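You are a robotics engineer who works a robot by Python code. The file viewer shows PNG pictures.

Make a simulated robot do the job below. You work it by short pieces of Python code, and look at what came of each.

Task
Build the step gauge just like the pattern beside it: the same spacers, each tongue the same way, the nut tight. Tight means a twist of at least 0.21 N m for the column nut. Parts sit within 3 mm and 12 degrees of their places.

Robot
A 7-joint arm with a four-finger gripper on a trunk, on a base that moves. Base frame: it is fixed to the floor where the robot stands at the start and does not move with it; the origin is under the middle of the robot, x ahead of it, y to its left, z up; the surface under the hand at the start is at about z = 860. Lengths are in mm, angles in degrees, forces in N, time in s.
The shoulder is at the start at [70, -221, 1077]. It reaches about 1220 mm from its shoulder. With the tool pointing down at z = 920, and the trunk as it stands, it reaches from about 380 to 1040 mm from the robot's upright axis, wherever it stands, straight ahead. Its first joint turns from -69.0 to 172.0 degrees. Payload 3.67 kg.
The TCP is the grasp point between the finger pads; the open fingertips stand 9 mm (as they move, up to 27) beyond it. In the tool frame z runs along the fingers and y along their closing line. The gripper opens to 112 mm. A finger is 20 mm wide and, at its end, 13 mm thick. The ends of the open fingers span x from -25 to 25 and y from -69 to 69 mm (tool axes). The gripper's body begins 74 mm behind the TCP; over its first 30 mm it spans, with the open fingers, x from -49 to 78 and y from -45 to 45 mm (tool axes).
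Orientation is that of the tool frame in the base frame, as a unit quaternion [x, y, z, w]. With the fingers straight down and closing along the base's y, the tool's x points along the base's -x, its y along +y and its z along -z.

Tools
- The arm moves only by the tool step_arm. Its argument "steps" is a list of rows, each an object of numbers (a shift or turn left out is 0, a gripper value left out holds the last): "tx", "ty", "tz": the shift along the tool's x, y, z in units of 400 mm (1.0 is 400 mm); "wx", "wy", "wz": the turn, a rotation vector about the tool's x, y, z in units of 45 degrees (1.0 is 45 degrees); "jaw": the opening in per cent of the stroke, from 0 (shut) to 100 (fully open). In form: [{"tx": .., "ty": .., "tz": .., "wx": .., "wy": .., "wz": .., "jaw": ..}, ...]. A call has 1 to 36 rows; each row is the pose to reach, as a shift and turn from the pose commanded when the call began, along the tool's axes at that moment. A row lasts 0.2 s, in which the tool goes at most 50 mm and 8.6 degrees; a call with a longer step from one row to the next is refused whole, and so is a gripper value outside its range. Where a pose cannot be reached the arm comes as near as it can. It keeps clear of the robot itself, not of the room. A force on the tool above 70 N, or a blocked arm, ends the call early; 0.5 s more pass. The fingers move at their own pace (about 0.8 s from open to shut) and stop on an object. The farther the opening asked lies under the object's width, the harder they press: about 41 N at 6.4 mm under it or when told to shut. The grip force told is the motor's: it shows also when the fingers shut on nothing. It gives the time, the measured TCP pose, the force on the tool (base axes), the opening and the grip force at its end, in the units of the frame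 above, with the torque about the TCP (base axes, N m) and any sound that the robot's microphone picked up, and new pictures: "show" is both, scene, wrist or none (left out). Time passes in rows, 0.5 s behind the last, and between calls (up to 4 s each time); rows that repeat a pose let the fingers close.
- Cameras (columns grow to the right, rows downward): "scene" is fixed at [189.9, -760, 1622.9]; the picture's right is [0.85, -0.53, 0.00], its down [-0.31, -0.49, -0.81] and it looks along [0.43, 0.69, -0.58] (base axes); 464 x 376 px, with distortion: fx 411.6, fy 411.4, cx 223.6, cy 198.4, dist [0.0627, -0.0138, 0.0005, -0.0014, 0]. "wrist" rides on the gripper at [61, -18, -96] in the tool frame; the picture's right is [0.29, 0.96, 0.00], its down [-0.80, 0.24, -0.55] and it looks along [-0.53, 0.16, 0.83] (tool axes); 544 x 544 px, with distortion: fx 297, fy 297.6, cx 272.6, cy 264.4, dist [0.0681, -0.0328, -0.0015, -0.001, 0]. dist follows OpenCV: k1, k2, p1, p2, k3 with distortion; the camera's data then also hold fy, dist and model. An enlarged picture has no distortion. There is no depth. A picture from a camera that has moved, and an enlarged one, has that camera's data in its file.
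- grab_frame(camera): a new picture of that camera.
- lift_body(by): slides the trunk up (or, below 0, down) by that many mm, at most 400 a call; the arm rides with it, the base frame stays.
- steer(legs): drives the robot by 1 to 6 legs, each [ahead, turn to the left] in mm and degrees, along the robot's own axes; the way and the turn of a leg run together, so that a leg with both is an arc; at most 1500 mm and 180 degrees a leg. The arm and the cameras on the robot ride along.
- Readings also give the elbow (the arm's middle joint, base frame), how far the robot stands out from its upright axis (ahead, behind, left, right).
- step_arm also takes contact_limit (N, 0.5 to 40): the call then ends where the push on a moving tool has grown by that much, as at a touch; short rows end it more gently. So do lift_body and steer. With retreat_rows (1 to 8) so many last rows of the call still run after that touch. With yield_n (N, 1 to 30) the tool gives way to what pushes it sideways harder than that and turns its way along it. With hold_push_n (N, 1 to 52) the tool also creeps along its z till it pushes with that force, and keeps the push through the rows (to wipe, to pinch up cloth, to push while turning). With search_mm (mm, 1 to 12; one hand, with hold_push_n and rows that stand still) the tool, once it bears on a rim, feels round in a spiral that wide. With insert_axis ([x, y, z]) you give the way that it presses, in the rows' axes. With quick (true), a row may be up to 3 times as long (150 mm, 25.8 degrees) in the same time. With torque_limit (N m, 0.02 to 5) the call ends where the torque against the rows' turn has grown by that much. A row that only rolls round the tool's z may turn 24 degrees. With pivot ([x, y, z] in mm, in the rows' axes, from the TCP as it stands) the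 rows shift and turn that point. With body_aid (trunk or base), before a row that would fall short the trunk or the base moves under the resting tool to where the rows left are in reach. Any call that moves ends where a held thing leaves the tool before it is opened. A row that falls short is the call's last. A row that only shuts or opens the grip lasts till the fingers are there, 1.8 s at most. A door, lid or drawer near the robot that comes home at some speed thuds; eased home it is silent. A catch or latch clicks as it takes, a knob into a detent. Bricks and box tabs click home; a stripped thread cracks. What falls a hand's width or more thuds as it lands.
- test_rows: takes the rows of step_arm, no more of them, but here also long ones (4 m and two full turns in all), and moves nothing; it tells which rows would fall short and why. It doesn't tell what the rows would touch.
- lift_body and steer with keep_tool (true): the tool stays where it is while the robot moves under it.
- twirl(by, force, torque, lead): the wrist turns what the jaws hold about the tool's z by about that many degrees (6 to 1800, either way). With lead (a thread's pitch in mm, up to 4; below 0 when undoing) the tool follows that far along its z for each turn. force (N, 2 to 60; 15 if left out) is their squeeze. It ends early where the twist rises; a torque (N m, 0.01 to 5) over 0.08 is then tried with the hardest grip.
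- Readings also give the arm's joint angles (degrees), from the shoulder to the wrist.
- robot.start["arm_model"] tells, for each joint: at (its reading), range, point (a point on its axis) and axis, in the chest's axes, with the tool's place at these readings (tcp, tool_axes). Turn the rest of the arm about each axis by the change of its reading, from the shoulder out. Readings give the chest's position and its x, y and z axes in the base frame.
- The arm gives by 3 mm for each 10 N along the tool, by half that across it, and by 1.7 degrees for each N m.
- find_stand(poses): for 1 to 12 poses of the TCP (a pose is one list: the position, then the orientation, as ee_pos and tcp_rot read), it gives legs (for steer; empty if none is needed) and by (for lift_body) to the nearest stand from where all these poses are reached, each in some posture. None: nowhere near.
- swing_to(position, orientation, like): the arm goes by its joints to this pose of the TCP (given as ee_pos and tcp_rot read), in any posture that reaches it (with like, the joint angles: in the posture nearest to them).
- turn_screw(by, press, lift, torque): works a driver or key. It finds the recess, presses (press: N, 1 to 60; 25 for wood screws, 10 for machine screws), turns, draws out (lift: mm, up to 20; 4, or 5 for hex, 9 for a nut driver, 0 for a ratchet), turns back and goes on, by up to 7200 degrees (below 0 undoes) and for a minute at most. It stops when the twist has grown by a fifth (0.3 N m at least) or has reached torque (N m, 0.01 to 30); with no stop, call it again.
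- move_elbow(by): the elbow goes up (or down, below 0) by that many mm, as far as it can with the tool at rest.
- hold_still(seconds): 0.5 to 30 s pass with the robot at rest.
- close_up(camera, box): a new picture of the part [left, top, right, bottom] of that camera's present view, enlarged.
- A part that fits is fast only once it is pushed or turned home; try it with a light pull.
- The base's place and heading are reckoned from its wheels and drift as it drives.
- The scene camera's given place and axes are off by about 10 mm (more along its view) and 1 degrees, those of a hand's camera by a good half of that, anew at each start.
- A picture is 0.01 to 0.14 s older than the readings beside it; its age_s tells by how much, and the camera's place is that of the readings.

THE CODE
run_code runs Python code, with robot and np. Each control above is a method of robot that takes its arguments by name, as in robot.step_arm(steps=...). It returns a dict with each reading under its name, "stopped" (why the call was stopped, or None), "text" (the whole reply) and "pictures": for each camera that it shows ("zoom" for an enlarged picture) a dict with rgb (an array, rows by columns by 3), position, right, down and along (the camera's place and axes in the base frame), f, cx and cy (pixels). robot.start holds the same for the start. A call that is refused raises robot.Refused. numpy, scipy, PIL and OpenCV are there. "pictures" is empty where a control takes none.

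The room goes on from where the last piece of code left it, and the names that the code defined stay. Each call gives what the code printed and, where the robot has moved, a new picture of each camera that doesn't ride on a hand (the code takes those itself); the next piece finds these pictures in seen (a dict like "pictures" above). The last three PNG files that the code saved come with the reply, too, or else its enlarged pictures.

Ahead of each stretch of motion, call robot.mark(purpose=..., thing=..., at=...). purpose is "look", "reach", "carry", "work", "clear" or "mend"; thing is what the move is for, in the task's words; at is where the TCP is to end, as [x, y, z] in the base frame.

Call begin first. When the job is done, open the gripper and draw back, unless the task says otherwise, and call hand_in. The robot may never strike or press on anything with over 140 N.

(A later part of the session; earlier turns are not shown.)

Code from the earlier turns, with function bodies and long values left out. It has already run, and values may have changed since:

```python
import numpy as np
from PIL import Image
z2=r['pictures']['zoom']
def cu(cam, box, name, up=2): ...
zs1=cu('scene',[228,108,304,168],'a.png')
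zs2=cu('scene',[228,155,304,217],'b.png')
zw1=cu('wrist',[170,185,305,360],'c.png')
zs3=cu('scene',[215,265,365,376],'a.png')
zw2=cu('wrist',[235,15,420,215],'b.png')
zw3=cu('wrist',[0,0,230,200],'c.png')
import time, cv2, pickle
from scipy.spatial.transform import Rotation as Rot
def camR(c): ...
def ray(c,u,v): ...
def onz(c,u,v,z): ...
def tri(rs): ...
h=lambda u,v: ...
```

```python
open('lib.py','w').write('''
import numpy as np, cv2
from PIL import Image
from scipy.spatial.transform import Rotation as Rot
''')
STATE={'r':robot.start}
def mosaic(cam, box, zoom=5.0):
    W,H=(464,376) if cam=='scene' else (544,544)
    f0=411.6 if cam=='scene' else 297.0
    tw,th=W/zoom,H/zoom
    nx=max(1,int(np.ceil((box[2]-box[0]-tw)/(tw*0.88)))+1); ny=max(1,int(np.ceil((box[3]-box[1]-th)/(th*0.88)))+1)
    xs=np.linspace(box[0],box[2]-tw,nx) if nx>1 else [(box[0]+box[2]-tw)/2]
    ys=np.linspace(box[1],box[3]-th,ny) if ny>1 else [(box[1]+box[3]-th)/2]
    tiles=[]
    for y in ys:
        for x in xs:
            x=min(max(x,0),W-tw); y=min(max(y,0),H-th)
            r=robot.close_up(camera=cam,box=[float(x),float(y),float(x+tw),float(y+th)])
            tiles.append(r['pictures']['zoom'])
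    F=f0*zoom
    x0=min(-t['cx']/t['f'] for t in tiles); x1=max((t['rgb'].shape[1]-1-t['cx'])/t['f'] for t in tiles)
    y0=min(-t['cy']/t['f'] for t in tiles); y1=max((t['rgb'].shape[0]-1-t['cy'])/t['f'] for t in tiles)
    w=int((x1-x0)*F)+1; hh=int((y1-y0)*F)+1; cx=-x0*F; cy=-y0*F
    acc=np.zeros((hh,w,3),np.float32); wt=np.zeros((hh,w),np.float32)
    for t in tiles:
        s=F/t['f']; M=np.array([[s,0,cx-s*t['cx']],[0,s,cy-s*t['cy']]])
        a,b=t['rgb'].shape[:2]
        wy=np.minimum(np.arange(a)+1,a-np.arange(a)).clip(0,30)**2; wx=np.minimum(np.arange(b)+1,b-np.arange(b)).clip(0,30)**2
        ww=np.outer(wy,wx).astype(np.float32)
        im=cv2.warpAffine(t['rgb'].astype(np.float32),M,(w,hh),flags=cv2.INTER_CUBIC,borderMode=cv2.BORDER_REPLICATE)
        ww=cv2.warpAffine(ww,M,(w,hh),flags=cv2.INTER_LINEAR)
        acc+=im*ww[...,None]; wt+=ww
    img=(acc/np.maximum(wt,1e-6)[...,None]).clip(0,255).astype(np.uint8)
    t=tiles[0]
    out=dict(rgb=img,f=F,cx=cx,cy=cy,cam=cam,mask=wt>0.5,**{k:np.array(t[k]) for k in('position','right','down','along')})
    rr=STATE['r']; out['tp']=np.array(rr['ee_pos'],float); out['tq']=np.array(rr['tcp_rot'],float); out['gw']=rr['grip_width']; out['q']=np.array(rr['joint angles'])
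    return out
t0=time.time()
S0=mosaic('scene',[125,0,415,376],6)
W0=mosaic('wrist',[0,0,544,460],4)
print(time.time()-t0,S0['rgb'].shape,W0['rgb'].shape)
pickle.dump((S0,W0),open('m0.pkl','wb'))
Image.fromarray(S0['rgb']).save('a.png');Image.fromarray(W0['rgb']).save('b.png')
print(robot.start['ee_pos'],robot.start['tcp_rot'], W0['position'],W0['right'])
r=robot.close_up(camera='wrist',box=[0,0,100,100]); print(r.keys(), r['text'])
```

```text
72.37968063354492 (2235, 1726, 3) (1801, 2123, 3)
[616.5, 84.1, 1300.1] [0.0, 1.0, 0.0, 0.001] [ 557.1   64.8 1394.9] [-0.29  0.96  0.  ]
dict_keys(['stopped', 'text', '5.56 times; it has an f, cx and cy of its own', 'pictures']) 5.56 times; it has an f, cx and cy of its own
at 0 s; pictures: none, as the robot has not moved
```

View /workdir/runs/start0/a.png

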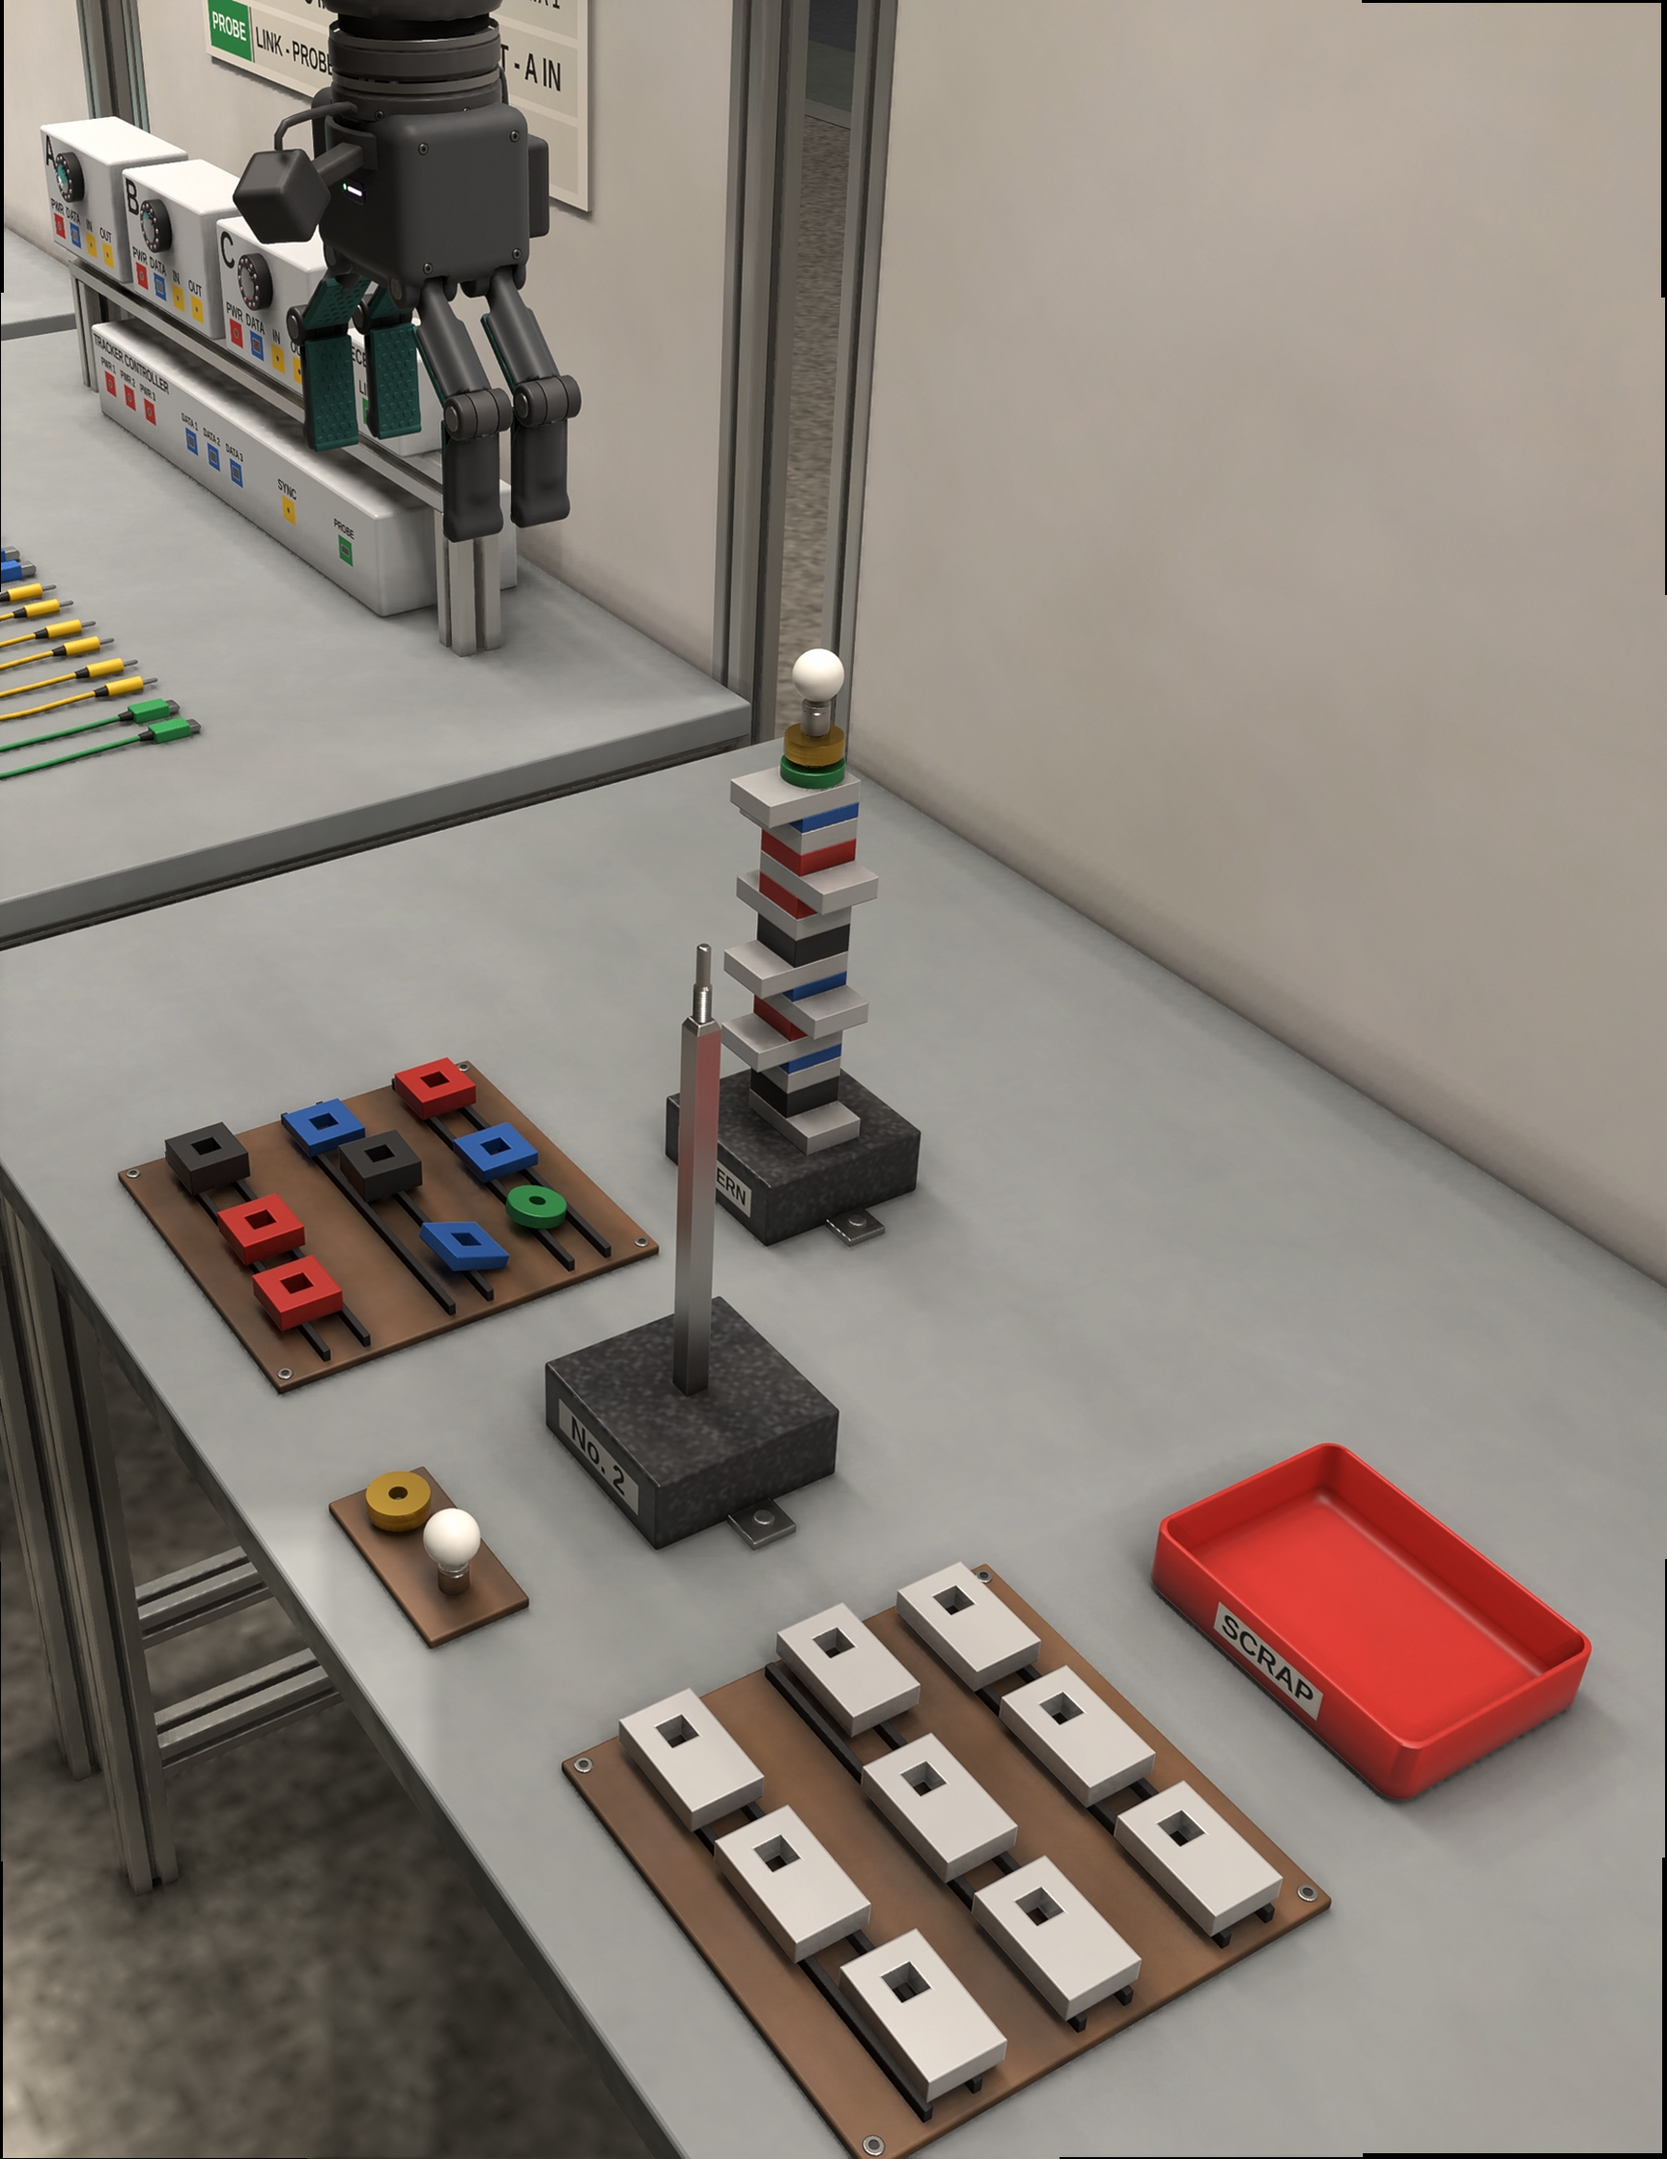

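View /workdir/runs/start0/b.png

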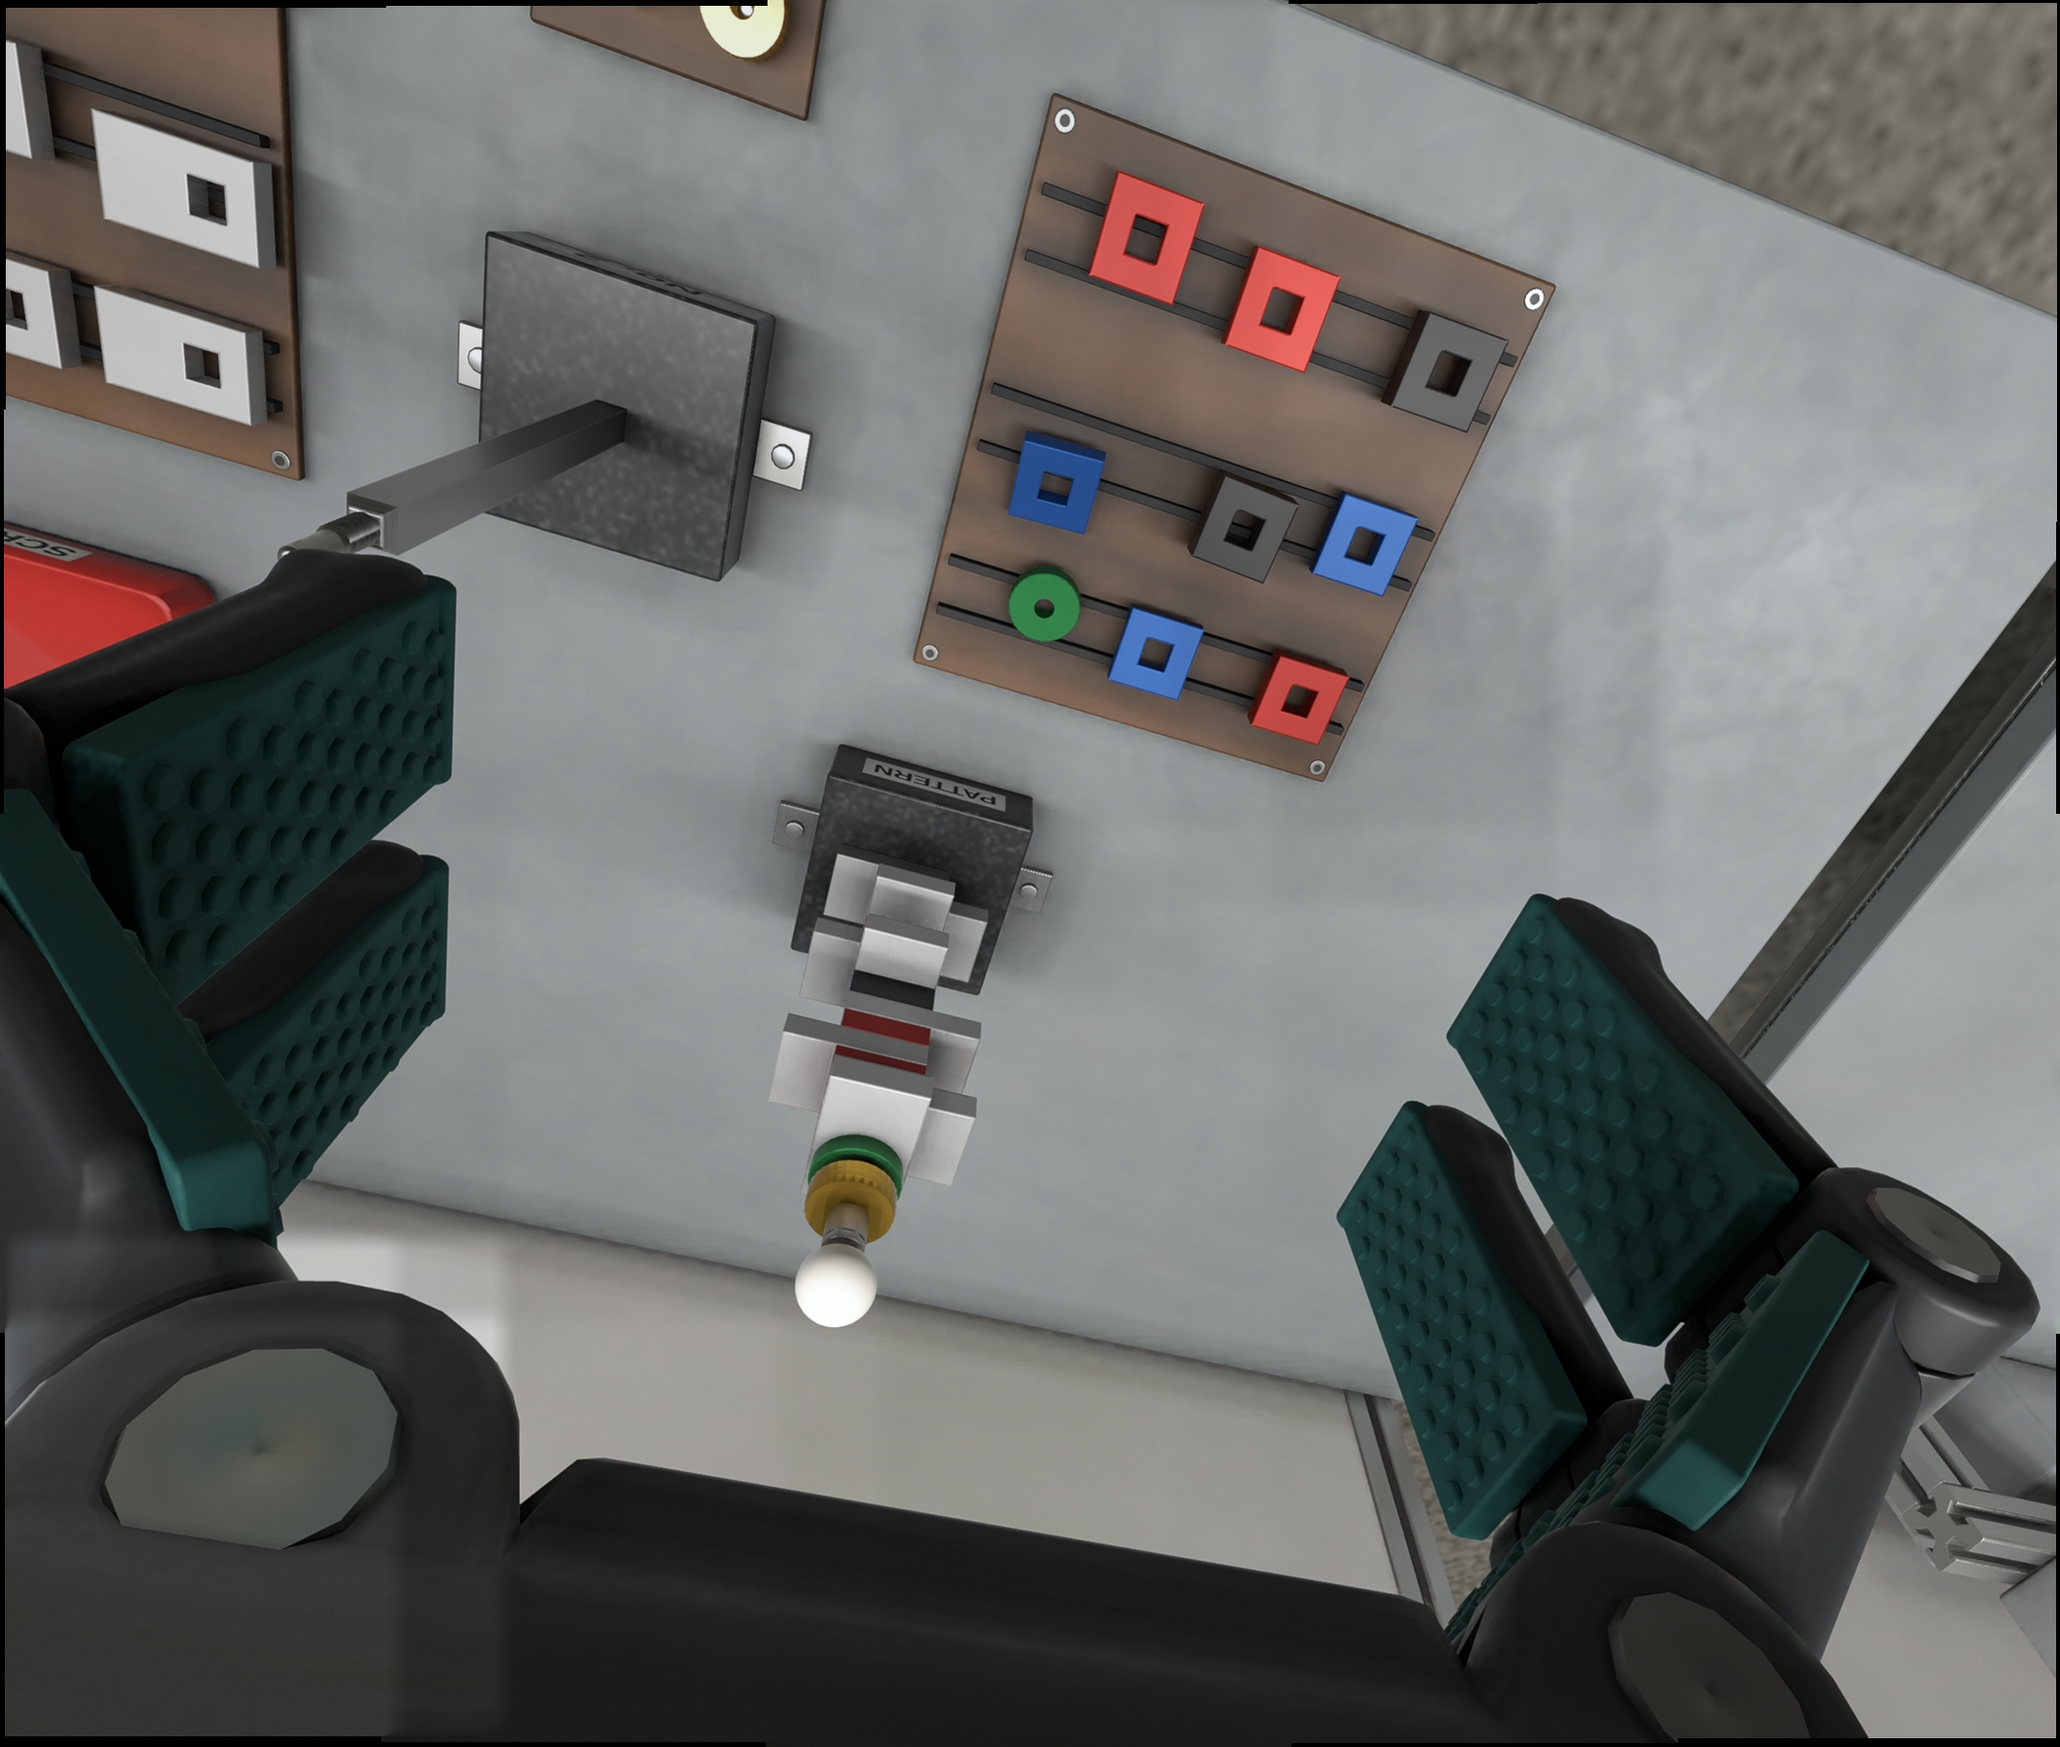

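```python
from scipy.optimize import least_squares
ss=1726/1687; ws=2123/2079
Sd=lambda u,v:np.array([(u+.5)*ss-.5,(v+.5)*ss-.5]); Wd=lambda u,v:np.array([(u+.5)*ws-.5,(v+.5)*ws-.5])
def orth(M):
    U,_,Vt=np.linalg.svd(M); return U@Vt
def Rz(a): return Rot.from_euler('z',a,degrees=True).as_matrix()
def Ry(a): return Rot.from_euler('y',a,degrees=True).as_matrix()
def Rx(a): return Rot.from_euler('x',a,degrees=True).as_matrix()
def Rv(v): return Rot.from_rotvec(np.radians(v)).as_matrix()
Rt0=Rot.from_quat(W0['tq']).as_matrix()
print('mount',Rt0.T@(W0['position']-W0['tp']),Rt0.T@camR(W0))
# the camera place (4 decimals axes) is the finer reading of the tool orientation
Rw=orth(camR(W0))
MOUNT_R=orth(Rt0.T@Rw); MOUNT_P=Rt0.T@(W0['position']-W0['tp'])
def pj(P,pos,R,c):
    X=(np.atleast_2d(P)-pos)@R
    return np.stack([c['f']*X[:,0]/X[:,2]+c['cx'],c['f']*X[:,1]/X[:,2]+c['cy']],1)
obs={ 'ss00':((289,1389),(1074,122)),'ss01':((135,1186),(1548,301)),'ss10':((650,1256),(938,659)),'ss11':((468,1079),(1329,775)),
'ts11':((995,1594),(283,465)),'ts01':((590,1785),None),'ts10':((1323,1914),None),'ts00':((883,2170),None),
'b00':((665,1492),(491,237)),'b01':((553,1380),(763,326)),'b10':((848,1428),None),'b11':((729,1311),(725,586)),
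'g00':((665,1566),None),'g10':((845,1489),None),'g01':((553,1440),(782,319)),'g11':(None,(745,566)),
'ball':((828,682),(843,1298)),'p00':((777,1197),(837,784)),'p10':((931,1146),(799,959)),'p01':((675,1113),(1042,839)),'p11':(None,(988,1003)),
'f0':(None,(460,590)),'f1':(None,(455,790)),'f2':(None,(453,870)),'f3':(None,(449,1025)),
'f4':((317,455),(1552,903)),'f5':((362,451),(1461,1047)),'f6':((382,443),(1424,1112)),'f7':((426,437),(1350,1229))}
def pts(x):
    zt,zs,hb,a=x[12:16]; o={}
    def rect(n,cx,cy,yaw,ax,ay,z):
        for i in(0,1):
            for j in(0,1): o[n+str(i)+str(j)]=np.array([cx,cy,z])+Rz(yaw)@np.array([(2*i-1)*ax,(2*j-1)*ay,0])
    rect('ss',*x[16:21],zs); rect('ts',*x[21:26],zs); rect('b',*x[26:29],a,a,zt+hb); rect('g',*x[26:29],a,a,zt); rect('p',*x[29:32],a,a,zt+hb)
    o['ball']=np.array([x[29],x[30],x[32]])
    for k,(xx,yy) in enumerate([(24.5,-56),(5.5,-56),(-5.5,-56),(-24.5,-56),(24.5,56),(5.5,56),(-5.5,56),(-24.5,56)]):
        o['f%d'%k]=W0['tp']+Rt0@np.array([xx,yy,9])
    return o
def res(x):
    ps=S0['position']+x[0:3]; Rs=orth(camR(S0))@Rv(x[3:6]); pw=W0['tp']+Rt0@(MOUNT_P+x[6:9]); Rw=Rt0@MOUNT_R@Rv(x[9:12])
    o=pts(x); r=[]
    for k,(s,w) in obs.items():
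        f=k[0]=='f'
        if s: r+=list((pj(o[k],ps,Rs,S0)[0]-Sd(*s))/(4 if f else 1.5))
        if w: r+=list((pj(o[k],pw,Rw,W0)[0]-Wd(*w))/(8 if f else 1.5))
    r+=list(x[0:3]/10)+list(x[3:6]/1)+list(x[6:9]/5)+list(x[9:12]/.6)
    return np.array(r)
x0=np.r_[np.zeros(12),860,864,35,48,630,160,0,100,100,630,-320,0,100,100,669,-80,0,850,85,0,1134]
s=least_squares(res,x0); xb=s.x
print(s.cost); print(xb[:12]); print(xb[12:]); print(np.sqrt(np.diag(np.linalg.inv(s.jac.T@s.jac))))
print(res(xb))
```

```text
mount [ 59.21 -19.3  -94.92] [[ 0.29 -0.8  -0.53]
 [ 0.96  0.24  0.16]
 [-0.   -0.55  0.83]]
41.96723108201528
[-6.48  4.2  -4.48  0.87 -0.98 -0.49  6.27  6.11 -5.32  0.03 -0.04  0.01]
[ 868.69  874.13   38.45   48.05  616.07  169.32    0.    101.28   96.41  614.97 -302.94   -0.02  101.6    96.36  655.07  -66.4     0.04  822.17   90.75
    0.16 1157.91]
[5.51 7.36 3.56 0.12 0.24 0.16 0.52 0.53 0.58 0.15 0.17 0.22 4.53 4.49 0.72 0.43 1.28 1.39 0.27 0.93 0.89 2.23 3.24 0.29 1.   0.93 1.6  1.32 0.3  2.6  1.19
 0.37 2.03]
[ 0.26 -0.5  -0.24 -0.16 -0.07  0.54  0.55  0.22 -0.08  0.21  0.21  0.21  0.68  1.01  0.27 -0.21  0.37  0.19 -0.02 -0.62 -0.6  -0.33  0.44 -0.15  0.19 -0.39
  0.59  5.88  0.16 -0.06 -0.11 -2.18 -0.55  0.72 -0.16 -2.36 -0.75 -0.94 -0.19  0.5  -0.52 -0.22 -1.64 -0.18  0.35  0.22 -0.29  1.1  -0.32 -0.96  0.16  0.38
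  0.18  0.32  0.99  2.17  0.15 -0.7  -0.51 -1.    0.62 -0.68  0.07 -2.13 -0.35 -0.45 -0.33  0.75 -0.07  0.38 -0.   -1.13 -0.04  0.76  0.04 -0.65  0.63  0.26
 -0.06  0.18 -0.27 -0.74  0.6  -0.36  0.68  0.14 -0.3   0.5  -0.23 -0.3   0.46 -0.3  -0.65  0.42 -0.45  0.87 -0.98 -0.49  1.25  1.22 -1.06  0.06 -0.06  0.02]
at 0 s; pictures: none, as the robot has not moved
```

```python
AM=robot.start['arm_model']
Q0=np.array(AM['at']); JR=np.array(AM['range']); JP=np.array(AM['point']); JA=np.array(AM['axis']); JA/=np.linalg.norm(JA,axis=1)[:,None]
TCP0=np.array(AM['tcp']); TR0=orth(np.array(AM['tool_axes']).T)
def fk(q,chest=np.array([1.2,0.9,1076.8]),allp=False):
    R=np.eye(3);t=np.zeros(3);P=[];A=[]
    for i in range(7):
        P.append(R@JP[i]+t+chest);A.append(R@JA[i])
        Ri=Rv(JA[i]*(q[i]-Q0[i])); t=R@(JP[i]-Ri@JP[i])+t; R=R@Ri
    p=R@TCP0+t+chest
    return (p,R@TR0,np.array(P),np.array(A)) if allp else (p,R@TR0)
def ori(psi,th):
    return Rz(psi)@Ry(-th)@np.diag([-1.,1,-1])
print(ori(0,38))
def ik(p,R,q0,chest=np.array([1.2,0.9,1076.8]),it=60):
    q=np.array(q0,float)
    for k in range(it):
        pp,RR,P,A=fk(q,chest,True)
        e=np.r_[(p-pp)/300,Rot.from_matrix(R@RR.T).as_rotvec()]
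        if np.linalg.norm(e)<1e-4: break
        J=np.r_[np.cross(A,pp-P).T/300,A.T]
        w=np.ones(7); m=np.minimum(q-JR[:,0],JR[:,1]-q); 
        dq=J.T@np.linalg.solve(J@J.T+1e-4*np.eye(6),e)
        for i in range(7):
            if m[i]<12 and dq[i]*(q[i]-JR[i].mean())>0: w[i]=max(m[i]/12,0.0)**2
        W=np.diag(w); dq=W@J.T@np.linalg.solve(J@W@J.T+1e-4*np.eye(6),e)
        dq=np.degrees(dq); dq*=min(1,10/np.abs(dq).max()); q=np.clip(q+dq,JR[:,0],JR[:,1])
    return q,np.linalg.norm(e)
CUR={'p':np.array(robot.start['ee_pos'],float),'R':Rot.from_quat(robot.start['tcp_rot']).as_matrix()}
def mkrows(poses,base=None):
    p0,R0=(CUR['p'],CUR['R']) if base is None else base
    rows=[]
    for ps in poses:
        p,R=ps[0],ps[1]
        t=R0.T@(np.array(p)-p0)/400; w=np.degrees(Rot.from_matrix(R0.T@R).as_rotvec())/45
        d=dict(tx=float(t[0]),ty=float(t[1]),tz=float(t[2]),wx=float(w[0]),wy=float(w[1]),wz=float(w[2]))
        if len(ps)>2 and ps[2] is not None: d['jaw']=float(np.clip(ps[2]/112*100,0,100))
        rows.append(d)
    return rows
GP=np.array([20.,0,20])
def tp(g,psi,th): 
    R=ori(psi,th); return np.array(g,float)-R@GP,R
seq=[((600,-100,1230),45,20),((560,-300,1050),90,38),((550,-260,885),90,38),((550,-260,1000),90,38),((600,-150,1180),90,38),((655,-80,1170),90,38),((655,-80,912),90,38),((620,-120,980),80,38),((520,0,1000),20,38),((550,230,885),0,38),((550,200,1000),0,38),((655,-66,1170),0,38),((655,-66,920),0,38),((600,-66,1000),20,38),((620,-380,885),90,38),((620,-300,1170),45,38),((655,-66,1170),-45,38),((655,-50,1170),-90,38),((655,-50,930),-90,38),((655,0,1000),-90,38),((620,170,885),-90,38)]
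poses=[tp(*s) for s in seq]
r=robot.test_rows(steps=mkrows(poses[:15])); print(r['text']); print(r.keys())
from scipy.spatial.transform import Slerp
def simulate(poses,q,start,chest=np.array([1.2,0.9,1076.8])):
    p0,R0=start
    for (p,R),s in zip(poses,seq):
        n=int(max(np.linalg.norm(p-p0)/20,np.degrees(Rot.from_matrix(R0.T@R).magnitude())/4))+1
        sl=Slerp([0,1],Rot.from_matrix([R0,R])); em=0; j6=999
        for k in range(1,n+1):
            q,e=ik(p0+(p-p0)*k/n,sl(k/n).as_matrix(),q,chest); em=max(em,e); j6=min(j6,abs(q[5]))
        print(s,np.round(q),'err %.3f minj6 %.0f'%(em,j6),np.round(fk(q,chest,True)[2][3])); p0,R0=p,R
simulate(poses,Q0,(CUR['p'],CUR['R']))
```

```text
[[-0.79  0.    0.62]
 [ 0.    1.    0.  ]
 [-0.62  0.   -0.79]]
every row is in reach
dict_keys(['stopped', 'text', 'every row is in reach', 'pictures'])
((600, -100, 1230), 45, 20) [168.  30.  38. 112. -31. -59.  -2.] err 0.000 minj6 59 [ 195. -460. 1523.]
((560, -300, 1050), 90, 38) [158.  72.  34. 120. -39. -68. -57.] err 0.000 minj6 57 [ 166. -709. 1232.]
((550, -260, 885), 90, 38) [145.  71.  28. 127. -48. -50. -60.] err 0.000 minj6 50 [ 206. -705. 1214.]
((550, -260, 1000), 90, 38) [154.  70.  33. 125. -42. -60. -56.] err 0.000 minj6 52 [ 183. -703. 1239.]
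((600, -150, 1180), 90, 38) [154.  51.  47. 113. -25. -62. -51.] err 0.000 minj6 59 [ 247. -610. 1375.]
((655, -80, 1170), 90, 38) [147.  42.  50. 107. -22. -57. -52.] err 0.000 minj6 57 [ 312. -549. 1402.]
((655, -80, 912), 90, 38) [132.  43.  41. 117. -33. -35. -58.] err 0.000 minj6 35 [ 387. -555. 1323.]
((620, -120, 980), 80, 38) [146.  47.  34. 124. -34. -34. -47.] err 0.000 minj6 34 [ 304. -585. 1368.]
((520, 0, 1000), 20, 38) [170.   7.  34. 143.  69.  18. -65.] err 0.000 minj6 1 [ 194. -264. 1582.]
((550, 230, 885), 0, 38) [151. -19.  51. 119.  89.  39. -49.] err 0.000 minj6 21 [ 324.  -22. 1487.]
((550, 200, 1000), 0, 38) [157.  -8.  55. 121. 101.  44. -65.] err 0.000 minj6 40 [ 291. -121. 1539.]
((655, -66, 1170), 0, 38) [ 162.   26.   44.  120.  106.   52. -104.] err 0.000 minj6 44 [ 243. -428. 1523.]
((655, -66, 920), 0, 38) [146.  18.  35. 131.  66.  42. -65.] err 0.000 minj6 41 [ 379. -364. 1472.]
((600, -66, 1000), 20, 38) [159.  25.  32. 137.  76.  28. -91.] err 0.000 minj6 28 [ 274. -419. 1514.]
((620, -380, 885), 90, 38) [ 148.   18.  -22.  112.   38.  -58. -145.] err 0.672 minj6 7 [ 362. -390. 1475.]
((620, -300, 1170), 45, 38) [ 169.  -16.  -35.  119.   64.  -68. -107.] err 0.000 minj6 57 [ 201.  -96. 1566.]
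((655, -66, 1170), -45, 38) [167.   4.  34. 112. -55. -63. 105.] err 0.328 minj6 32 [ 216. -237. 1578.]
((655, -50, 1170), -90, 38) [162.  -8.  27.  96. -34. -85. 128.] err 0.000 minj6 65 [ 262. -128. 1553.]
((655, -50, 930), -90, 38) [148. -15.  23. 106. -38. -64. 142.] err 0.000 minj6 64 [ 363.  -72. 1483.]
((655, 0, 1000), -90, 38) [152. -15.  28. 101. -34. -73. 139.] err 0.000 minj6 66 [ 334.  -67. 1500.]
((620, 170, 885), -90, 38) [136. -21.  42.  90. -41. -80. 159.] err 0.000 minj6 73 [ 423.   -8. 1398.]
at 0 s; pictures: scene
```

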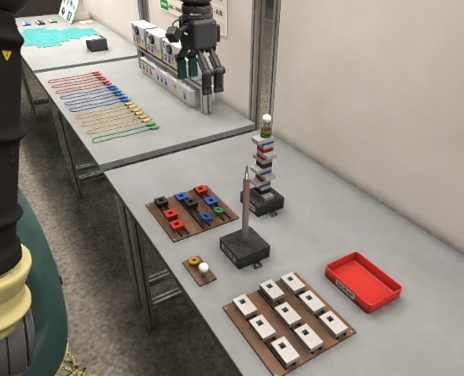

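```python
def setcam(c,pos,R):
    c=dict(c); c['position']=pos; c['right'],c['down'],c['along']=R.T; return c
Sc=setcam(S0,S0['position']+xb[0:3],orth(camR(S0))@Rv(xb[3:6])); Wc=setcam(W0,W0['tp']+Rt0@(MOUNT_P+xb[6:9]),Rt0@MOUNT_R@Rv(xb[9:12]))
sp={'redA':((300,1299),(1157,242)),'redB':((262,1235),(1294,313)),'blkA':((208,1161),(1463,376)),'bluT':((470,1254),(1065,496)),'blkB':((384,1168),(1257,536)),'bluA':((327,1135),(1378,550)),'wash':((543,1214),(1054,614)),'bluB':((502,1160),(1166,661)),'redC':((440,1092),(1311,708)),'t10':((842,1661),(209,201)),'t20':((965,1618),(204,369)),'nut':((403,1510),(752,6))}
for k,(a,b) in sp.items(): print(k,*tri([ray(Sc,*Sd(*a)),ray(Wc,*Wd(*b))]))
print([onz(Wc,*Wd(*p),891) for p in [(1130,173),(1215,205),(1183,306),(1100,277)]])
print([onz(Wc,*Wd(*p),891) for p in [(1147,216),(1180,229),(1167,268),(1134,256)]])
print([onz(Sc,*Sd(*p),891) for p in [(850,1988),(927,1950),(1018,2062),(940,2107)]])
for k,p in dict(t00=(685,1751),t01=(786,1873),t02=(916,2004),t10=(842,1661),t11=(934,1799),t12=(1050,1927),t20=(965,1618),t21=(1074,1727),t22=(1194,1848)).items(): print(k,onz(Sc,*Sd(*p),891))
def zline(c,uv,xy):
    o,d=ray(c,*uv); t=np.dot(np.array(xy)-o[:2],d[:2])/np.dot(d[:2],d[:2]); return o+t*d
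for p in [(712,957),(711,1000),(710,1035),(708,1049),(697,1412)]: print(zline(Sc,Sd(*p),(655,-66.4)))
# pattern near corner heights
for v,u in [(1128,797),(1103,799),(1085,801),(1047,802),(1012,805),(978,806),(950,808),(927,809),(887,811),(863,812),(843,813)]: print(zline(Sc,Sd(u,v),(822-17,90.75-17)))
```

```text
redA [540.53 112.68 890.9 ] [0.08045290929715423, 0.0804529092972111]
redB [546.58 169.69 891.18] [0.26966379569684973, 0.2696637956968462]
blkA [547.4  239.21 895.01] [0.007405856162423921, 0.007405856162500309]
bluT [632.5  106.77 886.76] [0.8353924756384401, 0.8353924756386935]
blkB [623.88 186.01 894.95] [0.012248925228880438, 0.01224892522875856]
bluA [615.55 238.14 888.34] [0.10948369402637378, 0.1094836940261608]
wash [679.46 115.98 888.17] [0.10210614598341991, 0.10210614598314767]
bluB [684.89 169.18 888.25] [0.11757041535766202, 0.11757041535742783]
redC [684.6  237.64 893.1 ] [0.10904220859959968, 0.10904220859970291]
t10 [ 626.63 -217.53  892.04] [0.1440233152467662, 0.14402331524709366]
t20 [ 684.14 -224.22  892.2 ] [0.027807112892991592, 0.02780711289305667]
nut [517.21 -40.7  885.6 ] [0.15844499472408125, 0.15844499472384435]
[array([524.05,  96.45, 891.  ]), array([524.12, 128.86, 891.  ]), array([556.69, 128.81, 891.  ]), array([556.88,  96.08, 891.  ])]
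[array([534.24, 106.49, 891.  ]), array([534.48, 119.3 , 891.  ]), array([547.1, 118.9, 891. ]), array([547.08, 106.  , 891.  ])]
[array([ 537.84, -344.86,  891.  ]), array([ 570.99, -346.04,  891.  ]), array([ 569.72, -398.53,  891.  ]), array([ 536.09, -398.58,  891.  ])]
t00 [ 546.65 -223.86  891.  ]
t01 [ 547.   -292.21  891.  ]
t02 [ 553.83 -362.07  891.  ]
t10 [ 627.11 -216.75  891.  ]
t11 [ 615.41 -292.59  891.  ]
t12 [ 615.27 -360.93  891.  ]
t20 [ 685.   -223.34  891.  ]
t21 [ 684.93 -292.17  891.  ]
t22 [ 684.54 -360.93  891.  ]
[ 654.54  -66.09 1137.5 ]
[ 654.69  -66.19 1117.61]
[ 654.75  -66.23 1101.07]
[ 654.24  -65.88 1094.35]
[654.66 -66.17 900.26]
[806.03  72.97 922.41]
[806.24  72.82 937.85]
[806.62  72.53 948.86]
[806.11  72.92 971.62]
[806.47  72.64 992.24]
[ 806.07   72.95 1011.83]
[ 806.2    72.85 1027.73]
[ 806.06   72.96 1040.59]
[ 805.91   73.07 1062.59]
[ 805.75   73.19 1075.57]
[ 805.68   73.24 1086.26]
at 0 s; pictures: none, as the robot has not moved
```

```python
def ontool_y(uv,y):
    o,d=ray(Sc,*Sd(*uv)); o=Rt0.T@(o-W0['tp']); d=Rt0.T@d; return o+d*(y-o[1])/d[1]
for n,uv,y in [('camc',(286,198),-22),('camL',(236,190),-10),('camB',(300,245),-30),('body bl',(420,287),-42),('body br',(534,262),-42),('body tr',(534,115),-42),('box br',(555,236),-22),('box tr',(555,143),-22),('tip',(462,547),-63),('tip',(503,540),-63),('knuckle',(457,418),-63),('wristL',(335,50),0),('wristR',(508,40),0)]: print(n,ontool_y(uv,y))

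def tipz(w): # fingertip z for an opening w
    L=50.; y0=112/2-L*np.sin(np.arccos(1-18/L)); return 27-L*(1-np.sqrt(1-((w/2-y0)/L)**2))
print([ (w,round(tipz(w),1)) for w in (0,20,33,45,60,112)])
def boxpts(lo,hi,step=6):
    ax=[np.linspace(l,h_,max(2,int(np.ceil((h_-l)/step))+1)) for l,h_ in zip(lo,hi)]
    G=np.stack(np.meshgrid(*ax,indexing='ij'),-1).reshape(-1,3)
    m=((np.abs(G-np.array(lo))<1e-6)|(np.abs(G-np.array(hi))<1e-6)).any(1); return G[m]
_BODY=np.r_[boxpts((-36,-45,-160),(36,45,-74)),boxpts((-49,-30,-150),(-36,30,-80),4),boxpts((40,-45,-140),(100,8,-84))]
_a=np.linspace(0,2*np.pi,30,endpoint=False)
_BODY=np.r_[_BODY,np.array([[r_*np.cos(a),r_*np.sin(a),z] for z,r_ in [(z,38 if z>-185 else 58) for z in range(-280,-159,10)] for a in _a])]
def handpts(w):
    tz=tipz(w); F=[]
    for sx in(1,-1):
        for sy in(1,-1):
            f=boxpts((5,w/2,tz-42),(25,w/2+13.5,tz),3); k=boxpts((3,w/2,tz-62),(27,w/2+20,tz-42),6); m=boxpts((3,min(w/2,20),-76),(27,max(w/2+18,38),tz-62),8)
            F.append(np.r_[f,k,m]*np.array([sx,sy,1]))
    return np.concatenate(F)
def sdbox(P,c,yaw,hs):
    X=np.abs((P-np.array(c))@Rz(yaw))-np.array(hs)
    return np.linalg.norm(np.maximum(X,0),axis=1)+np.minimum(X.max(1),0)
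OBS={}
def addobs(n,x,y,z0,z1,hx,hy,yaw=0): OBS[n]=((x,y,(z0+z1)/2),yaw,(hx,hy,(z1-z0)/2))
addobs('table',720,-100,700,873,260,700); addobs('base2',655,-66.4,860,907,48,48); addobs('col',655,-66.4,900,1100,6,6); addobs('pin',655,-66.4,1100,1140,4,4)
addobs('pbase',822,91,860,907,48,48); addobs('pattern',822,91,900,1172,37,37); addobs('ball',517,-90,870,920,12,12); addobs('nut',517,-41,870,887,14,14); addobs('scrap',830,-330,860,905,55,80)
addobs('wall',1040,0,0,2000,40,1500)
def clear(poses,skip=(),held=None):
    out={}
    for i,ps in enumerate(poses):
        p,R,w=ps
        F=handpts(w)@R.T+p; B=_BODY@R.T+p
        sets=[('fing',F),('body',B)]+([('held',held@R.T+p)] if held is not None else [])
        for n,(c,yaw,hs) in OBS.items():
            if n in skip: continue
            for sn,P in sets:
                d=sdbox(P,c,yaw,hs).min()
                if d<out.get((n,sn),(1e9,))[0]: out[(n,sn)]=(round(float(d),1),i)
    return sorted([(v,k) for k,v in out.items()])[:7]
GP=np.array([25.,0,27])   # the lower corner of the pads, at an opening near 33
def path(keys,v=38.,w=7.2,blend=0.5,ramp=3.0,gp=None):
    # keys: (x,y,z,psi,theta,jaw mm); rounded corners, eased ends
    gp=GP if gp is None else gp
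    K=np.array(keys,float)
    def pose(k):
        R=ori(k[3],k[4]); return k[:3]-R@gp,R,k[5]
    pts_=[K[0]]
    for i in range(1,len(K)-1):
        bl=blend[i-1] if isinstance(blend,(list,tuple)) else blend
        a=K[i]+(K[i-1]-K[i])*bl; b=K[i]+(K[i+1]-K[i])*bl
        pts_+=list(np.linspace(pts_[-1],a,12)[1:])
        for t in np.linspace(0,1,25)[1:]: pts_.append((1-t)**2*a+2*t*(1-t)*K[i]+t*t*b)
    pts_+=list(np.linspace(pts_[-1],K[-1],12)[1:]); D=np.array(pts_)
    PS=[pose(k) for k in D]
    ds=[max(np.linalg.norm(PS[i+1][0]-PS[i][0])/v,np.degrees(Rot.from_matrix(PS[i][1].T@PS[i+1][1]).magnitude())/w,1e-9) for i in range(len(D)-1)]
    S=np.r_[0,np.cumsum(ds)]; L=S[-1]
    rp=min(ramp,np.sqrt(L*ramp)) ; n=max(1,int(np.ceil(L+rp if L>ramp else 2*rp)))
    tt=np.linspace(0,n,400); vel=np.minimum(np.minimum(tt,n-tt)/max(rp,1e-6),1); ss_=np.r_[0,np.cumsum((vel[1:]+vel[:-1])/2)]; ss_=ss_/ss_[-1]*L
    sk=np.interp(np.arange(1,n+1),tt,ss_)
    return [pose(np.array([np.interp(s_,S,D[:,j]) for j in range(6)])) for s_ in sk]
def curkey(gp=None,pose=None):
    gp=GP if gp is None else gp
    p,R=(CUR['p'],CUR['R']) if pose is None else pose
    psi=np.degrees(np.arctan2(-R[0,1],R[1,1])); hz=Rz(psi).T@R[:,2]; th=np.degrees(np.arctan2(hz[0],-hz[2]))
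    return np.r_[p+R@gp,psi,th,CUR.get('w',112)]
LOG=[]
def meas():
    r=STATE['r']; return np.array(r['ee_pos'],float),Rot.from_quat(r['tcp_rot']).as_matrix()
def report(r):
    p,R=meas()
    print('t',r['t'],'stop:',r['stopped'],'| key',curkey(pose=(p,R))[:5],'| err',p-CUR['p'],np.degrees(Rot.from_matrix(R@CUR['R'].T).as_rotvec()),'| F',r['ft_force'],'M',r['moment'],'w',r['grip_width'],r['gripper_force'])
    print('   q',r['joint angles'],'elbow',r['elbow'],'chest',r['chest position'],[ (k,v) for k,v in r.items() if k not in robot.start and k!='text'])
def run(poses,**kw):
    assert len(poses)<=36,len(poses)
    r=robot.step_arm(steps=mkrows(poses),**kw); STATE['r']=r; LOG.append((poses,{k:v for k,v in r.items() if k!='pictures'}))
    CUR['p'],CUR['R']=np.array(poses[-1][0]),poses[-1][1]
    if poses[-1][2] is not None: CUR['w']=poses[-1][2]
    report(r)
    if r['stopped']:
        CUR['p'],CUR['R']=meas(); print(r['text'])
    return r
CUR['R']=TR0.copy()
k0=curkey(); print(k0)
kA=(590,-130,1190,45,20,80); kB=(555,-330,1030,85,38,50)
P1=path([k0,kA]); P2=path([kA,kB]); print(len(P1),len(P2)); print(clear(P1+P2))
print(robot.test_rows(steps=mkrows(P1+P2))['text'])
```

```text
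camc [  66.37  -22.   -112.81]
camL [  79.99  -10.   -114.81]
camB [ 65.83 -30.   -98.47]
body bl [ 25.11 -42.   -81.03]
body br [-22.38 -42.   -83.36]
body tr [ -23.22  -42.   -134.07]
box br [-43.06 -22.   -85.71]
box tr [ -43.42  -22.   -118.79]
tip [ 22.51 -63.    10.  ]
tip [  4.82 -63.    10.7 ]
knuckle [ 22.85 -63.   -38.87]
wristL [  33.66    0.   -154.57]
wristR [ -36.63    0.   -151.29]
[(0, np.float64(23.8)), (20, np.float64(26.4)), (33, np.float64(27.0)), (45, np.float64(26.8)), (60, np.float64(25.4)), (112, np.float64(9.0))]
[ 591.51   84.1  1273.09   -0.01    0.02  112.  ]
10 10
[((88.2, 11), ('pin', 'fing')), ((114.3, 12), ('col', 'fing')), ((157.4, 19), ('table', 'fing')), ((171.3, 12), ('pin', 'body')), ((180.4, 2), ('pattern', 'fing')), ((198.3, 19), ('table', 'body')), ((202.3, 12), ('col', 'body'))]
every row is in reach
at 0 s; pictures: scene
```

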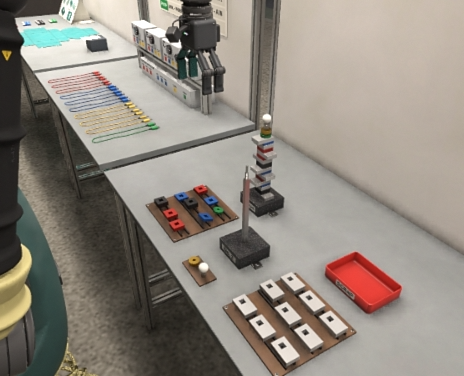

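```python
g_end=np.array([615,-376,883.]); 
robot.mark(purpose='reach',thing='first tongue',at=[float(v) for v in g_end-ori(90,40)@GP])
kA=(600,-140,1190,45,20,100)
r=run(path([k0,kA]))
W1=mosaic('wrist',[60,0,500,400],4)
Rt=Rot.from_quat(W1['tq']).as_matrix(); print('mount',Rt.T@(W1['position']-W1['tp']),np.degrees(Rot.from_matrix(MOUNT_R.T@Rt.T@orth(camR(W1))).as_rotvec()))
def save(c,name,scale=1.0,crop=None):
    im=Image.fromarray(c['rgb'] if isinstance(c,dict) else c)
    if crop: im=im.crop(crop)
    if scale!=1: im=im.resize((int(im.width*scale),int(im.height*scale)),Image.LANCZOS)
    im.save(name)
save(W1,'a.png',0.6); print(W1['rgb'].shape)
```

```text
t 2.6 stop: None | key [ 601.87 -141.76 1188.13   45.07   20.21] | err [ 1.92 -1.98 -1.82] [0.39 0.1  0.07] | F [-0.4, -0.4, 0.4] M [0.01, 0.0, -0.01] w 100.5 0.0
   q [156.3, 43.3, 51.3, 114.4, -47.8, -66.8, 9.1] elbow [249.2, -560.1, 1431.0] chest [1.2, 0.7, 1076.8] [("joints allow a turn about the tool's z of", [170.0, -190.0])]
mount [ 61.08 -18.21 -96.77] [ 0.01 -0.2  -0.01]
(1564, 1727, 3)
at 3 s; pictures: scene, a.png
```

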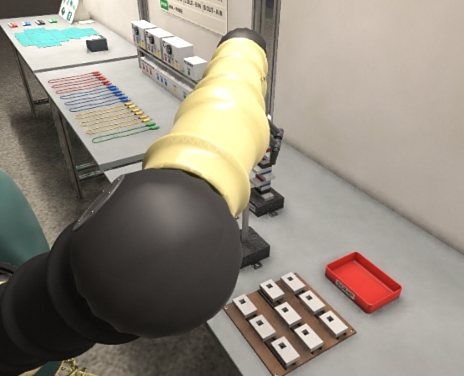

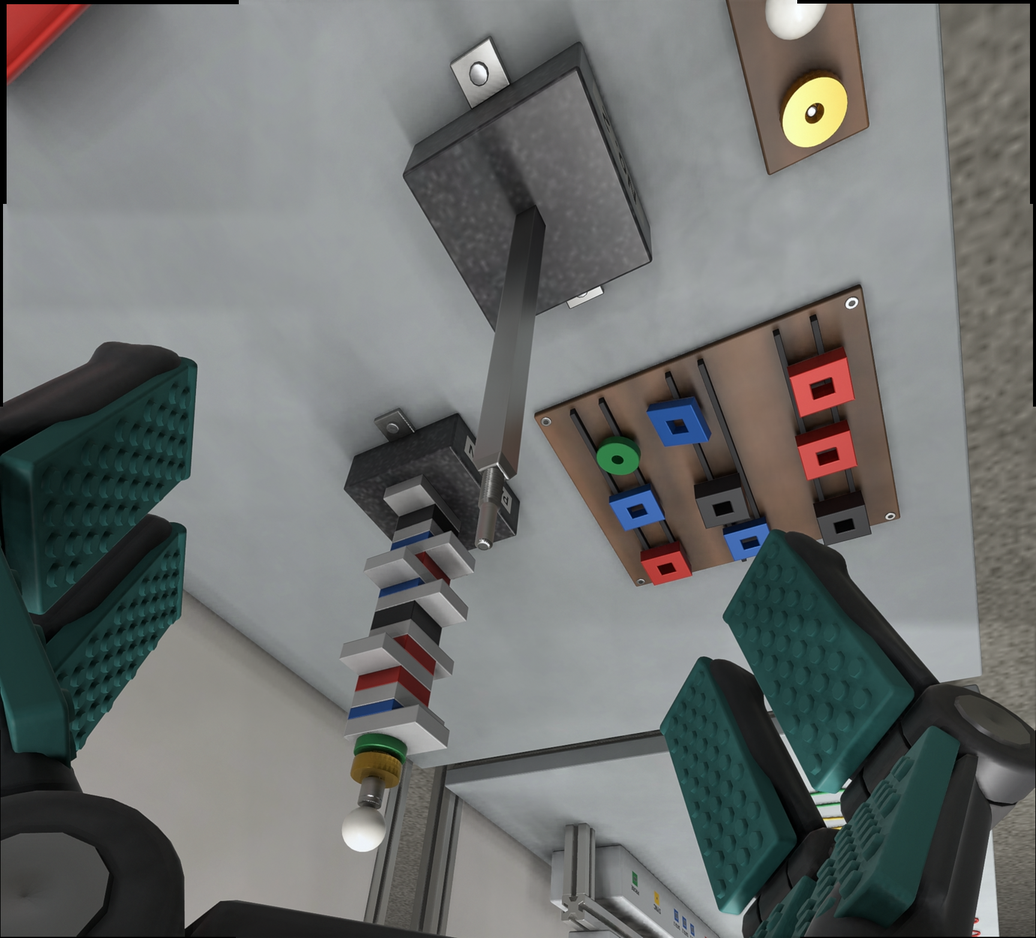

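```python
W1['cmd']=(CUR['p'].copy(),CUR['R'].copy()); W0['cmd']=(np.array(robot.start['ee_pos'],float),TR0.copy())
def snap(box=(60,0,500,400),zoom=4):
    c=mosaic('wrist',list(box),zoom); c['cmd']=(CUR['p'].copy(),CUR['R'].copy()); c['chest']=np.array(STATE['r']['chest position'])
    Rt=Rot.from_quat(c['tq']).as_matrix()
    print('mount',Rt.T@(c['position']-c['tp']),np.degrees(Rot.from_matrix(MOUNT_R.T@Rt.T@orth(camR(c))).as_rotvec()),'fk-ee',fk(c['q'],c['chest'])[0]-c['tp'],c['rgb'].shape)
    return c
kB=(613,-365,1000,85,37,55)
P=path([curkey(),kB]); print(clear(P))
r=run(P)
W2=snap((20,0,520,400)); save(W2,'a.png',0.6)
```

```text
[((88.0, 1), ('pin', 'fing')), ((110.8, 2), ('col', 'fing')), ((127.8, 10), ('table', 'fing')), ((154.5, 10), ('scrap', 'fing')), ((166.2, 2), ('pin', 'body')), ((170.5, 10), ('table', 'body')), ((196.1, 3), ('col', 'body'))]
t 5.8 stop: None | key [ 613.71 -364.02  998.69   85.08   36.97] | err [ 0.78  1.   -1.31] [-0.02  0.11  0.08] | F [0.0, -0.1, -0.1] M [0.01, -0.03, -0.04] w 55.6 0.1
   q [141.4, 76.7, 47.9, 113.1, -47.0, -71.7, -56.4] elbow [183.5, -724.3, 1173.3] chest [1.5, 0.2, 1073.4] [("joints allow a turn about the tool's z of", [330.0, -120.0])]
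mount [ 62.44 -18.71 -97.61] [-0.15 -0.17 -0.17] fk-ee [ 0.75  0.39 -1.22] (1567, 1955, 3)
at 6 s; pictures: scene, a.png
```

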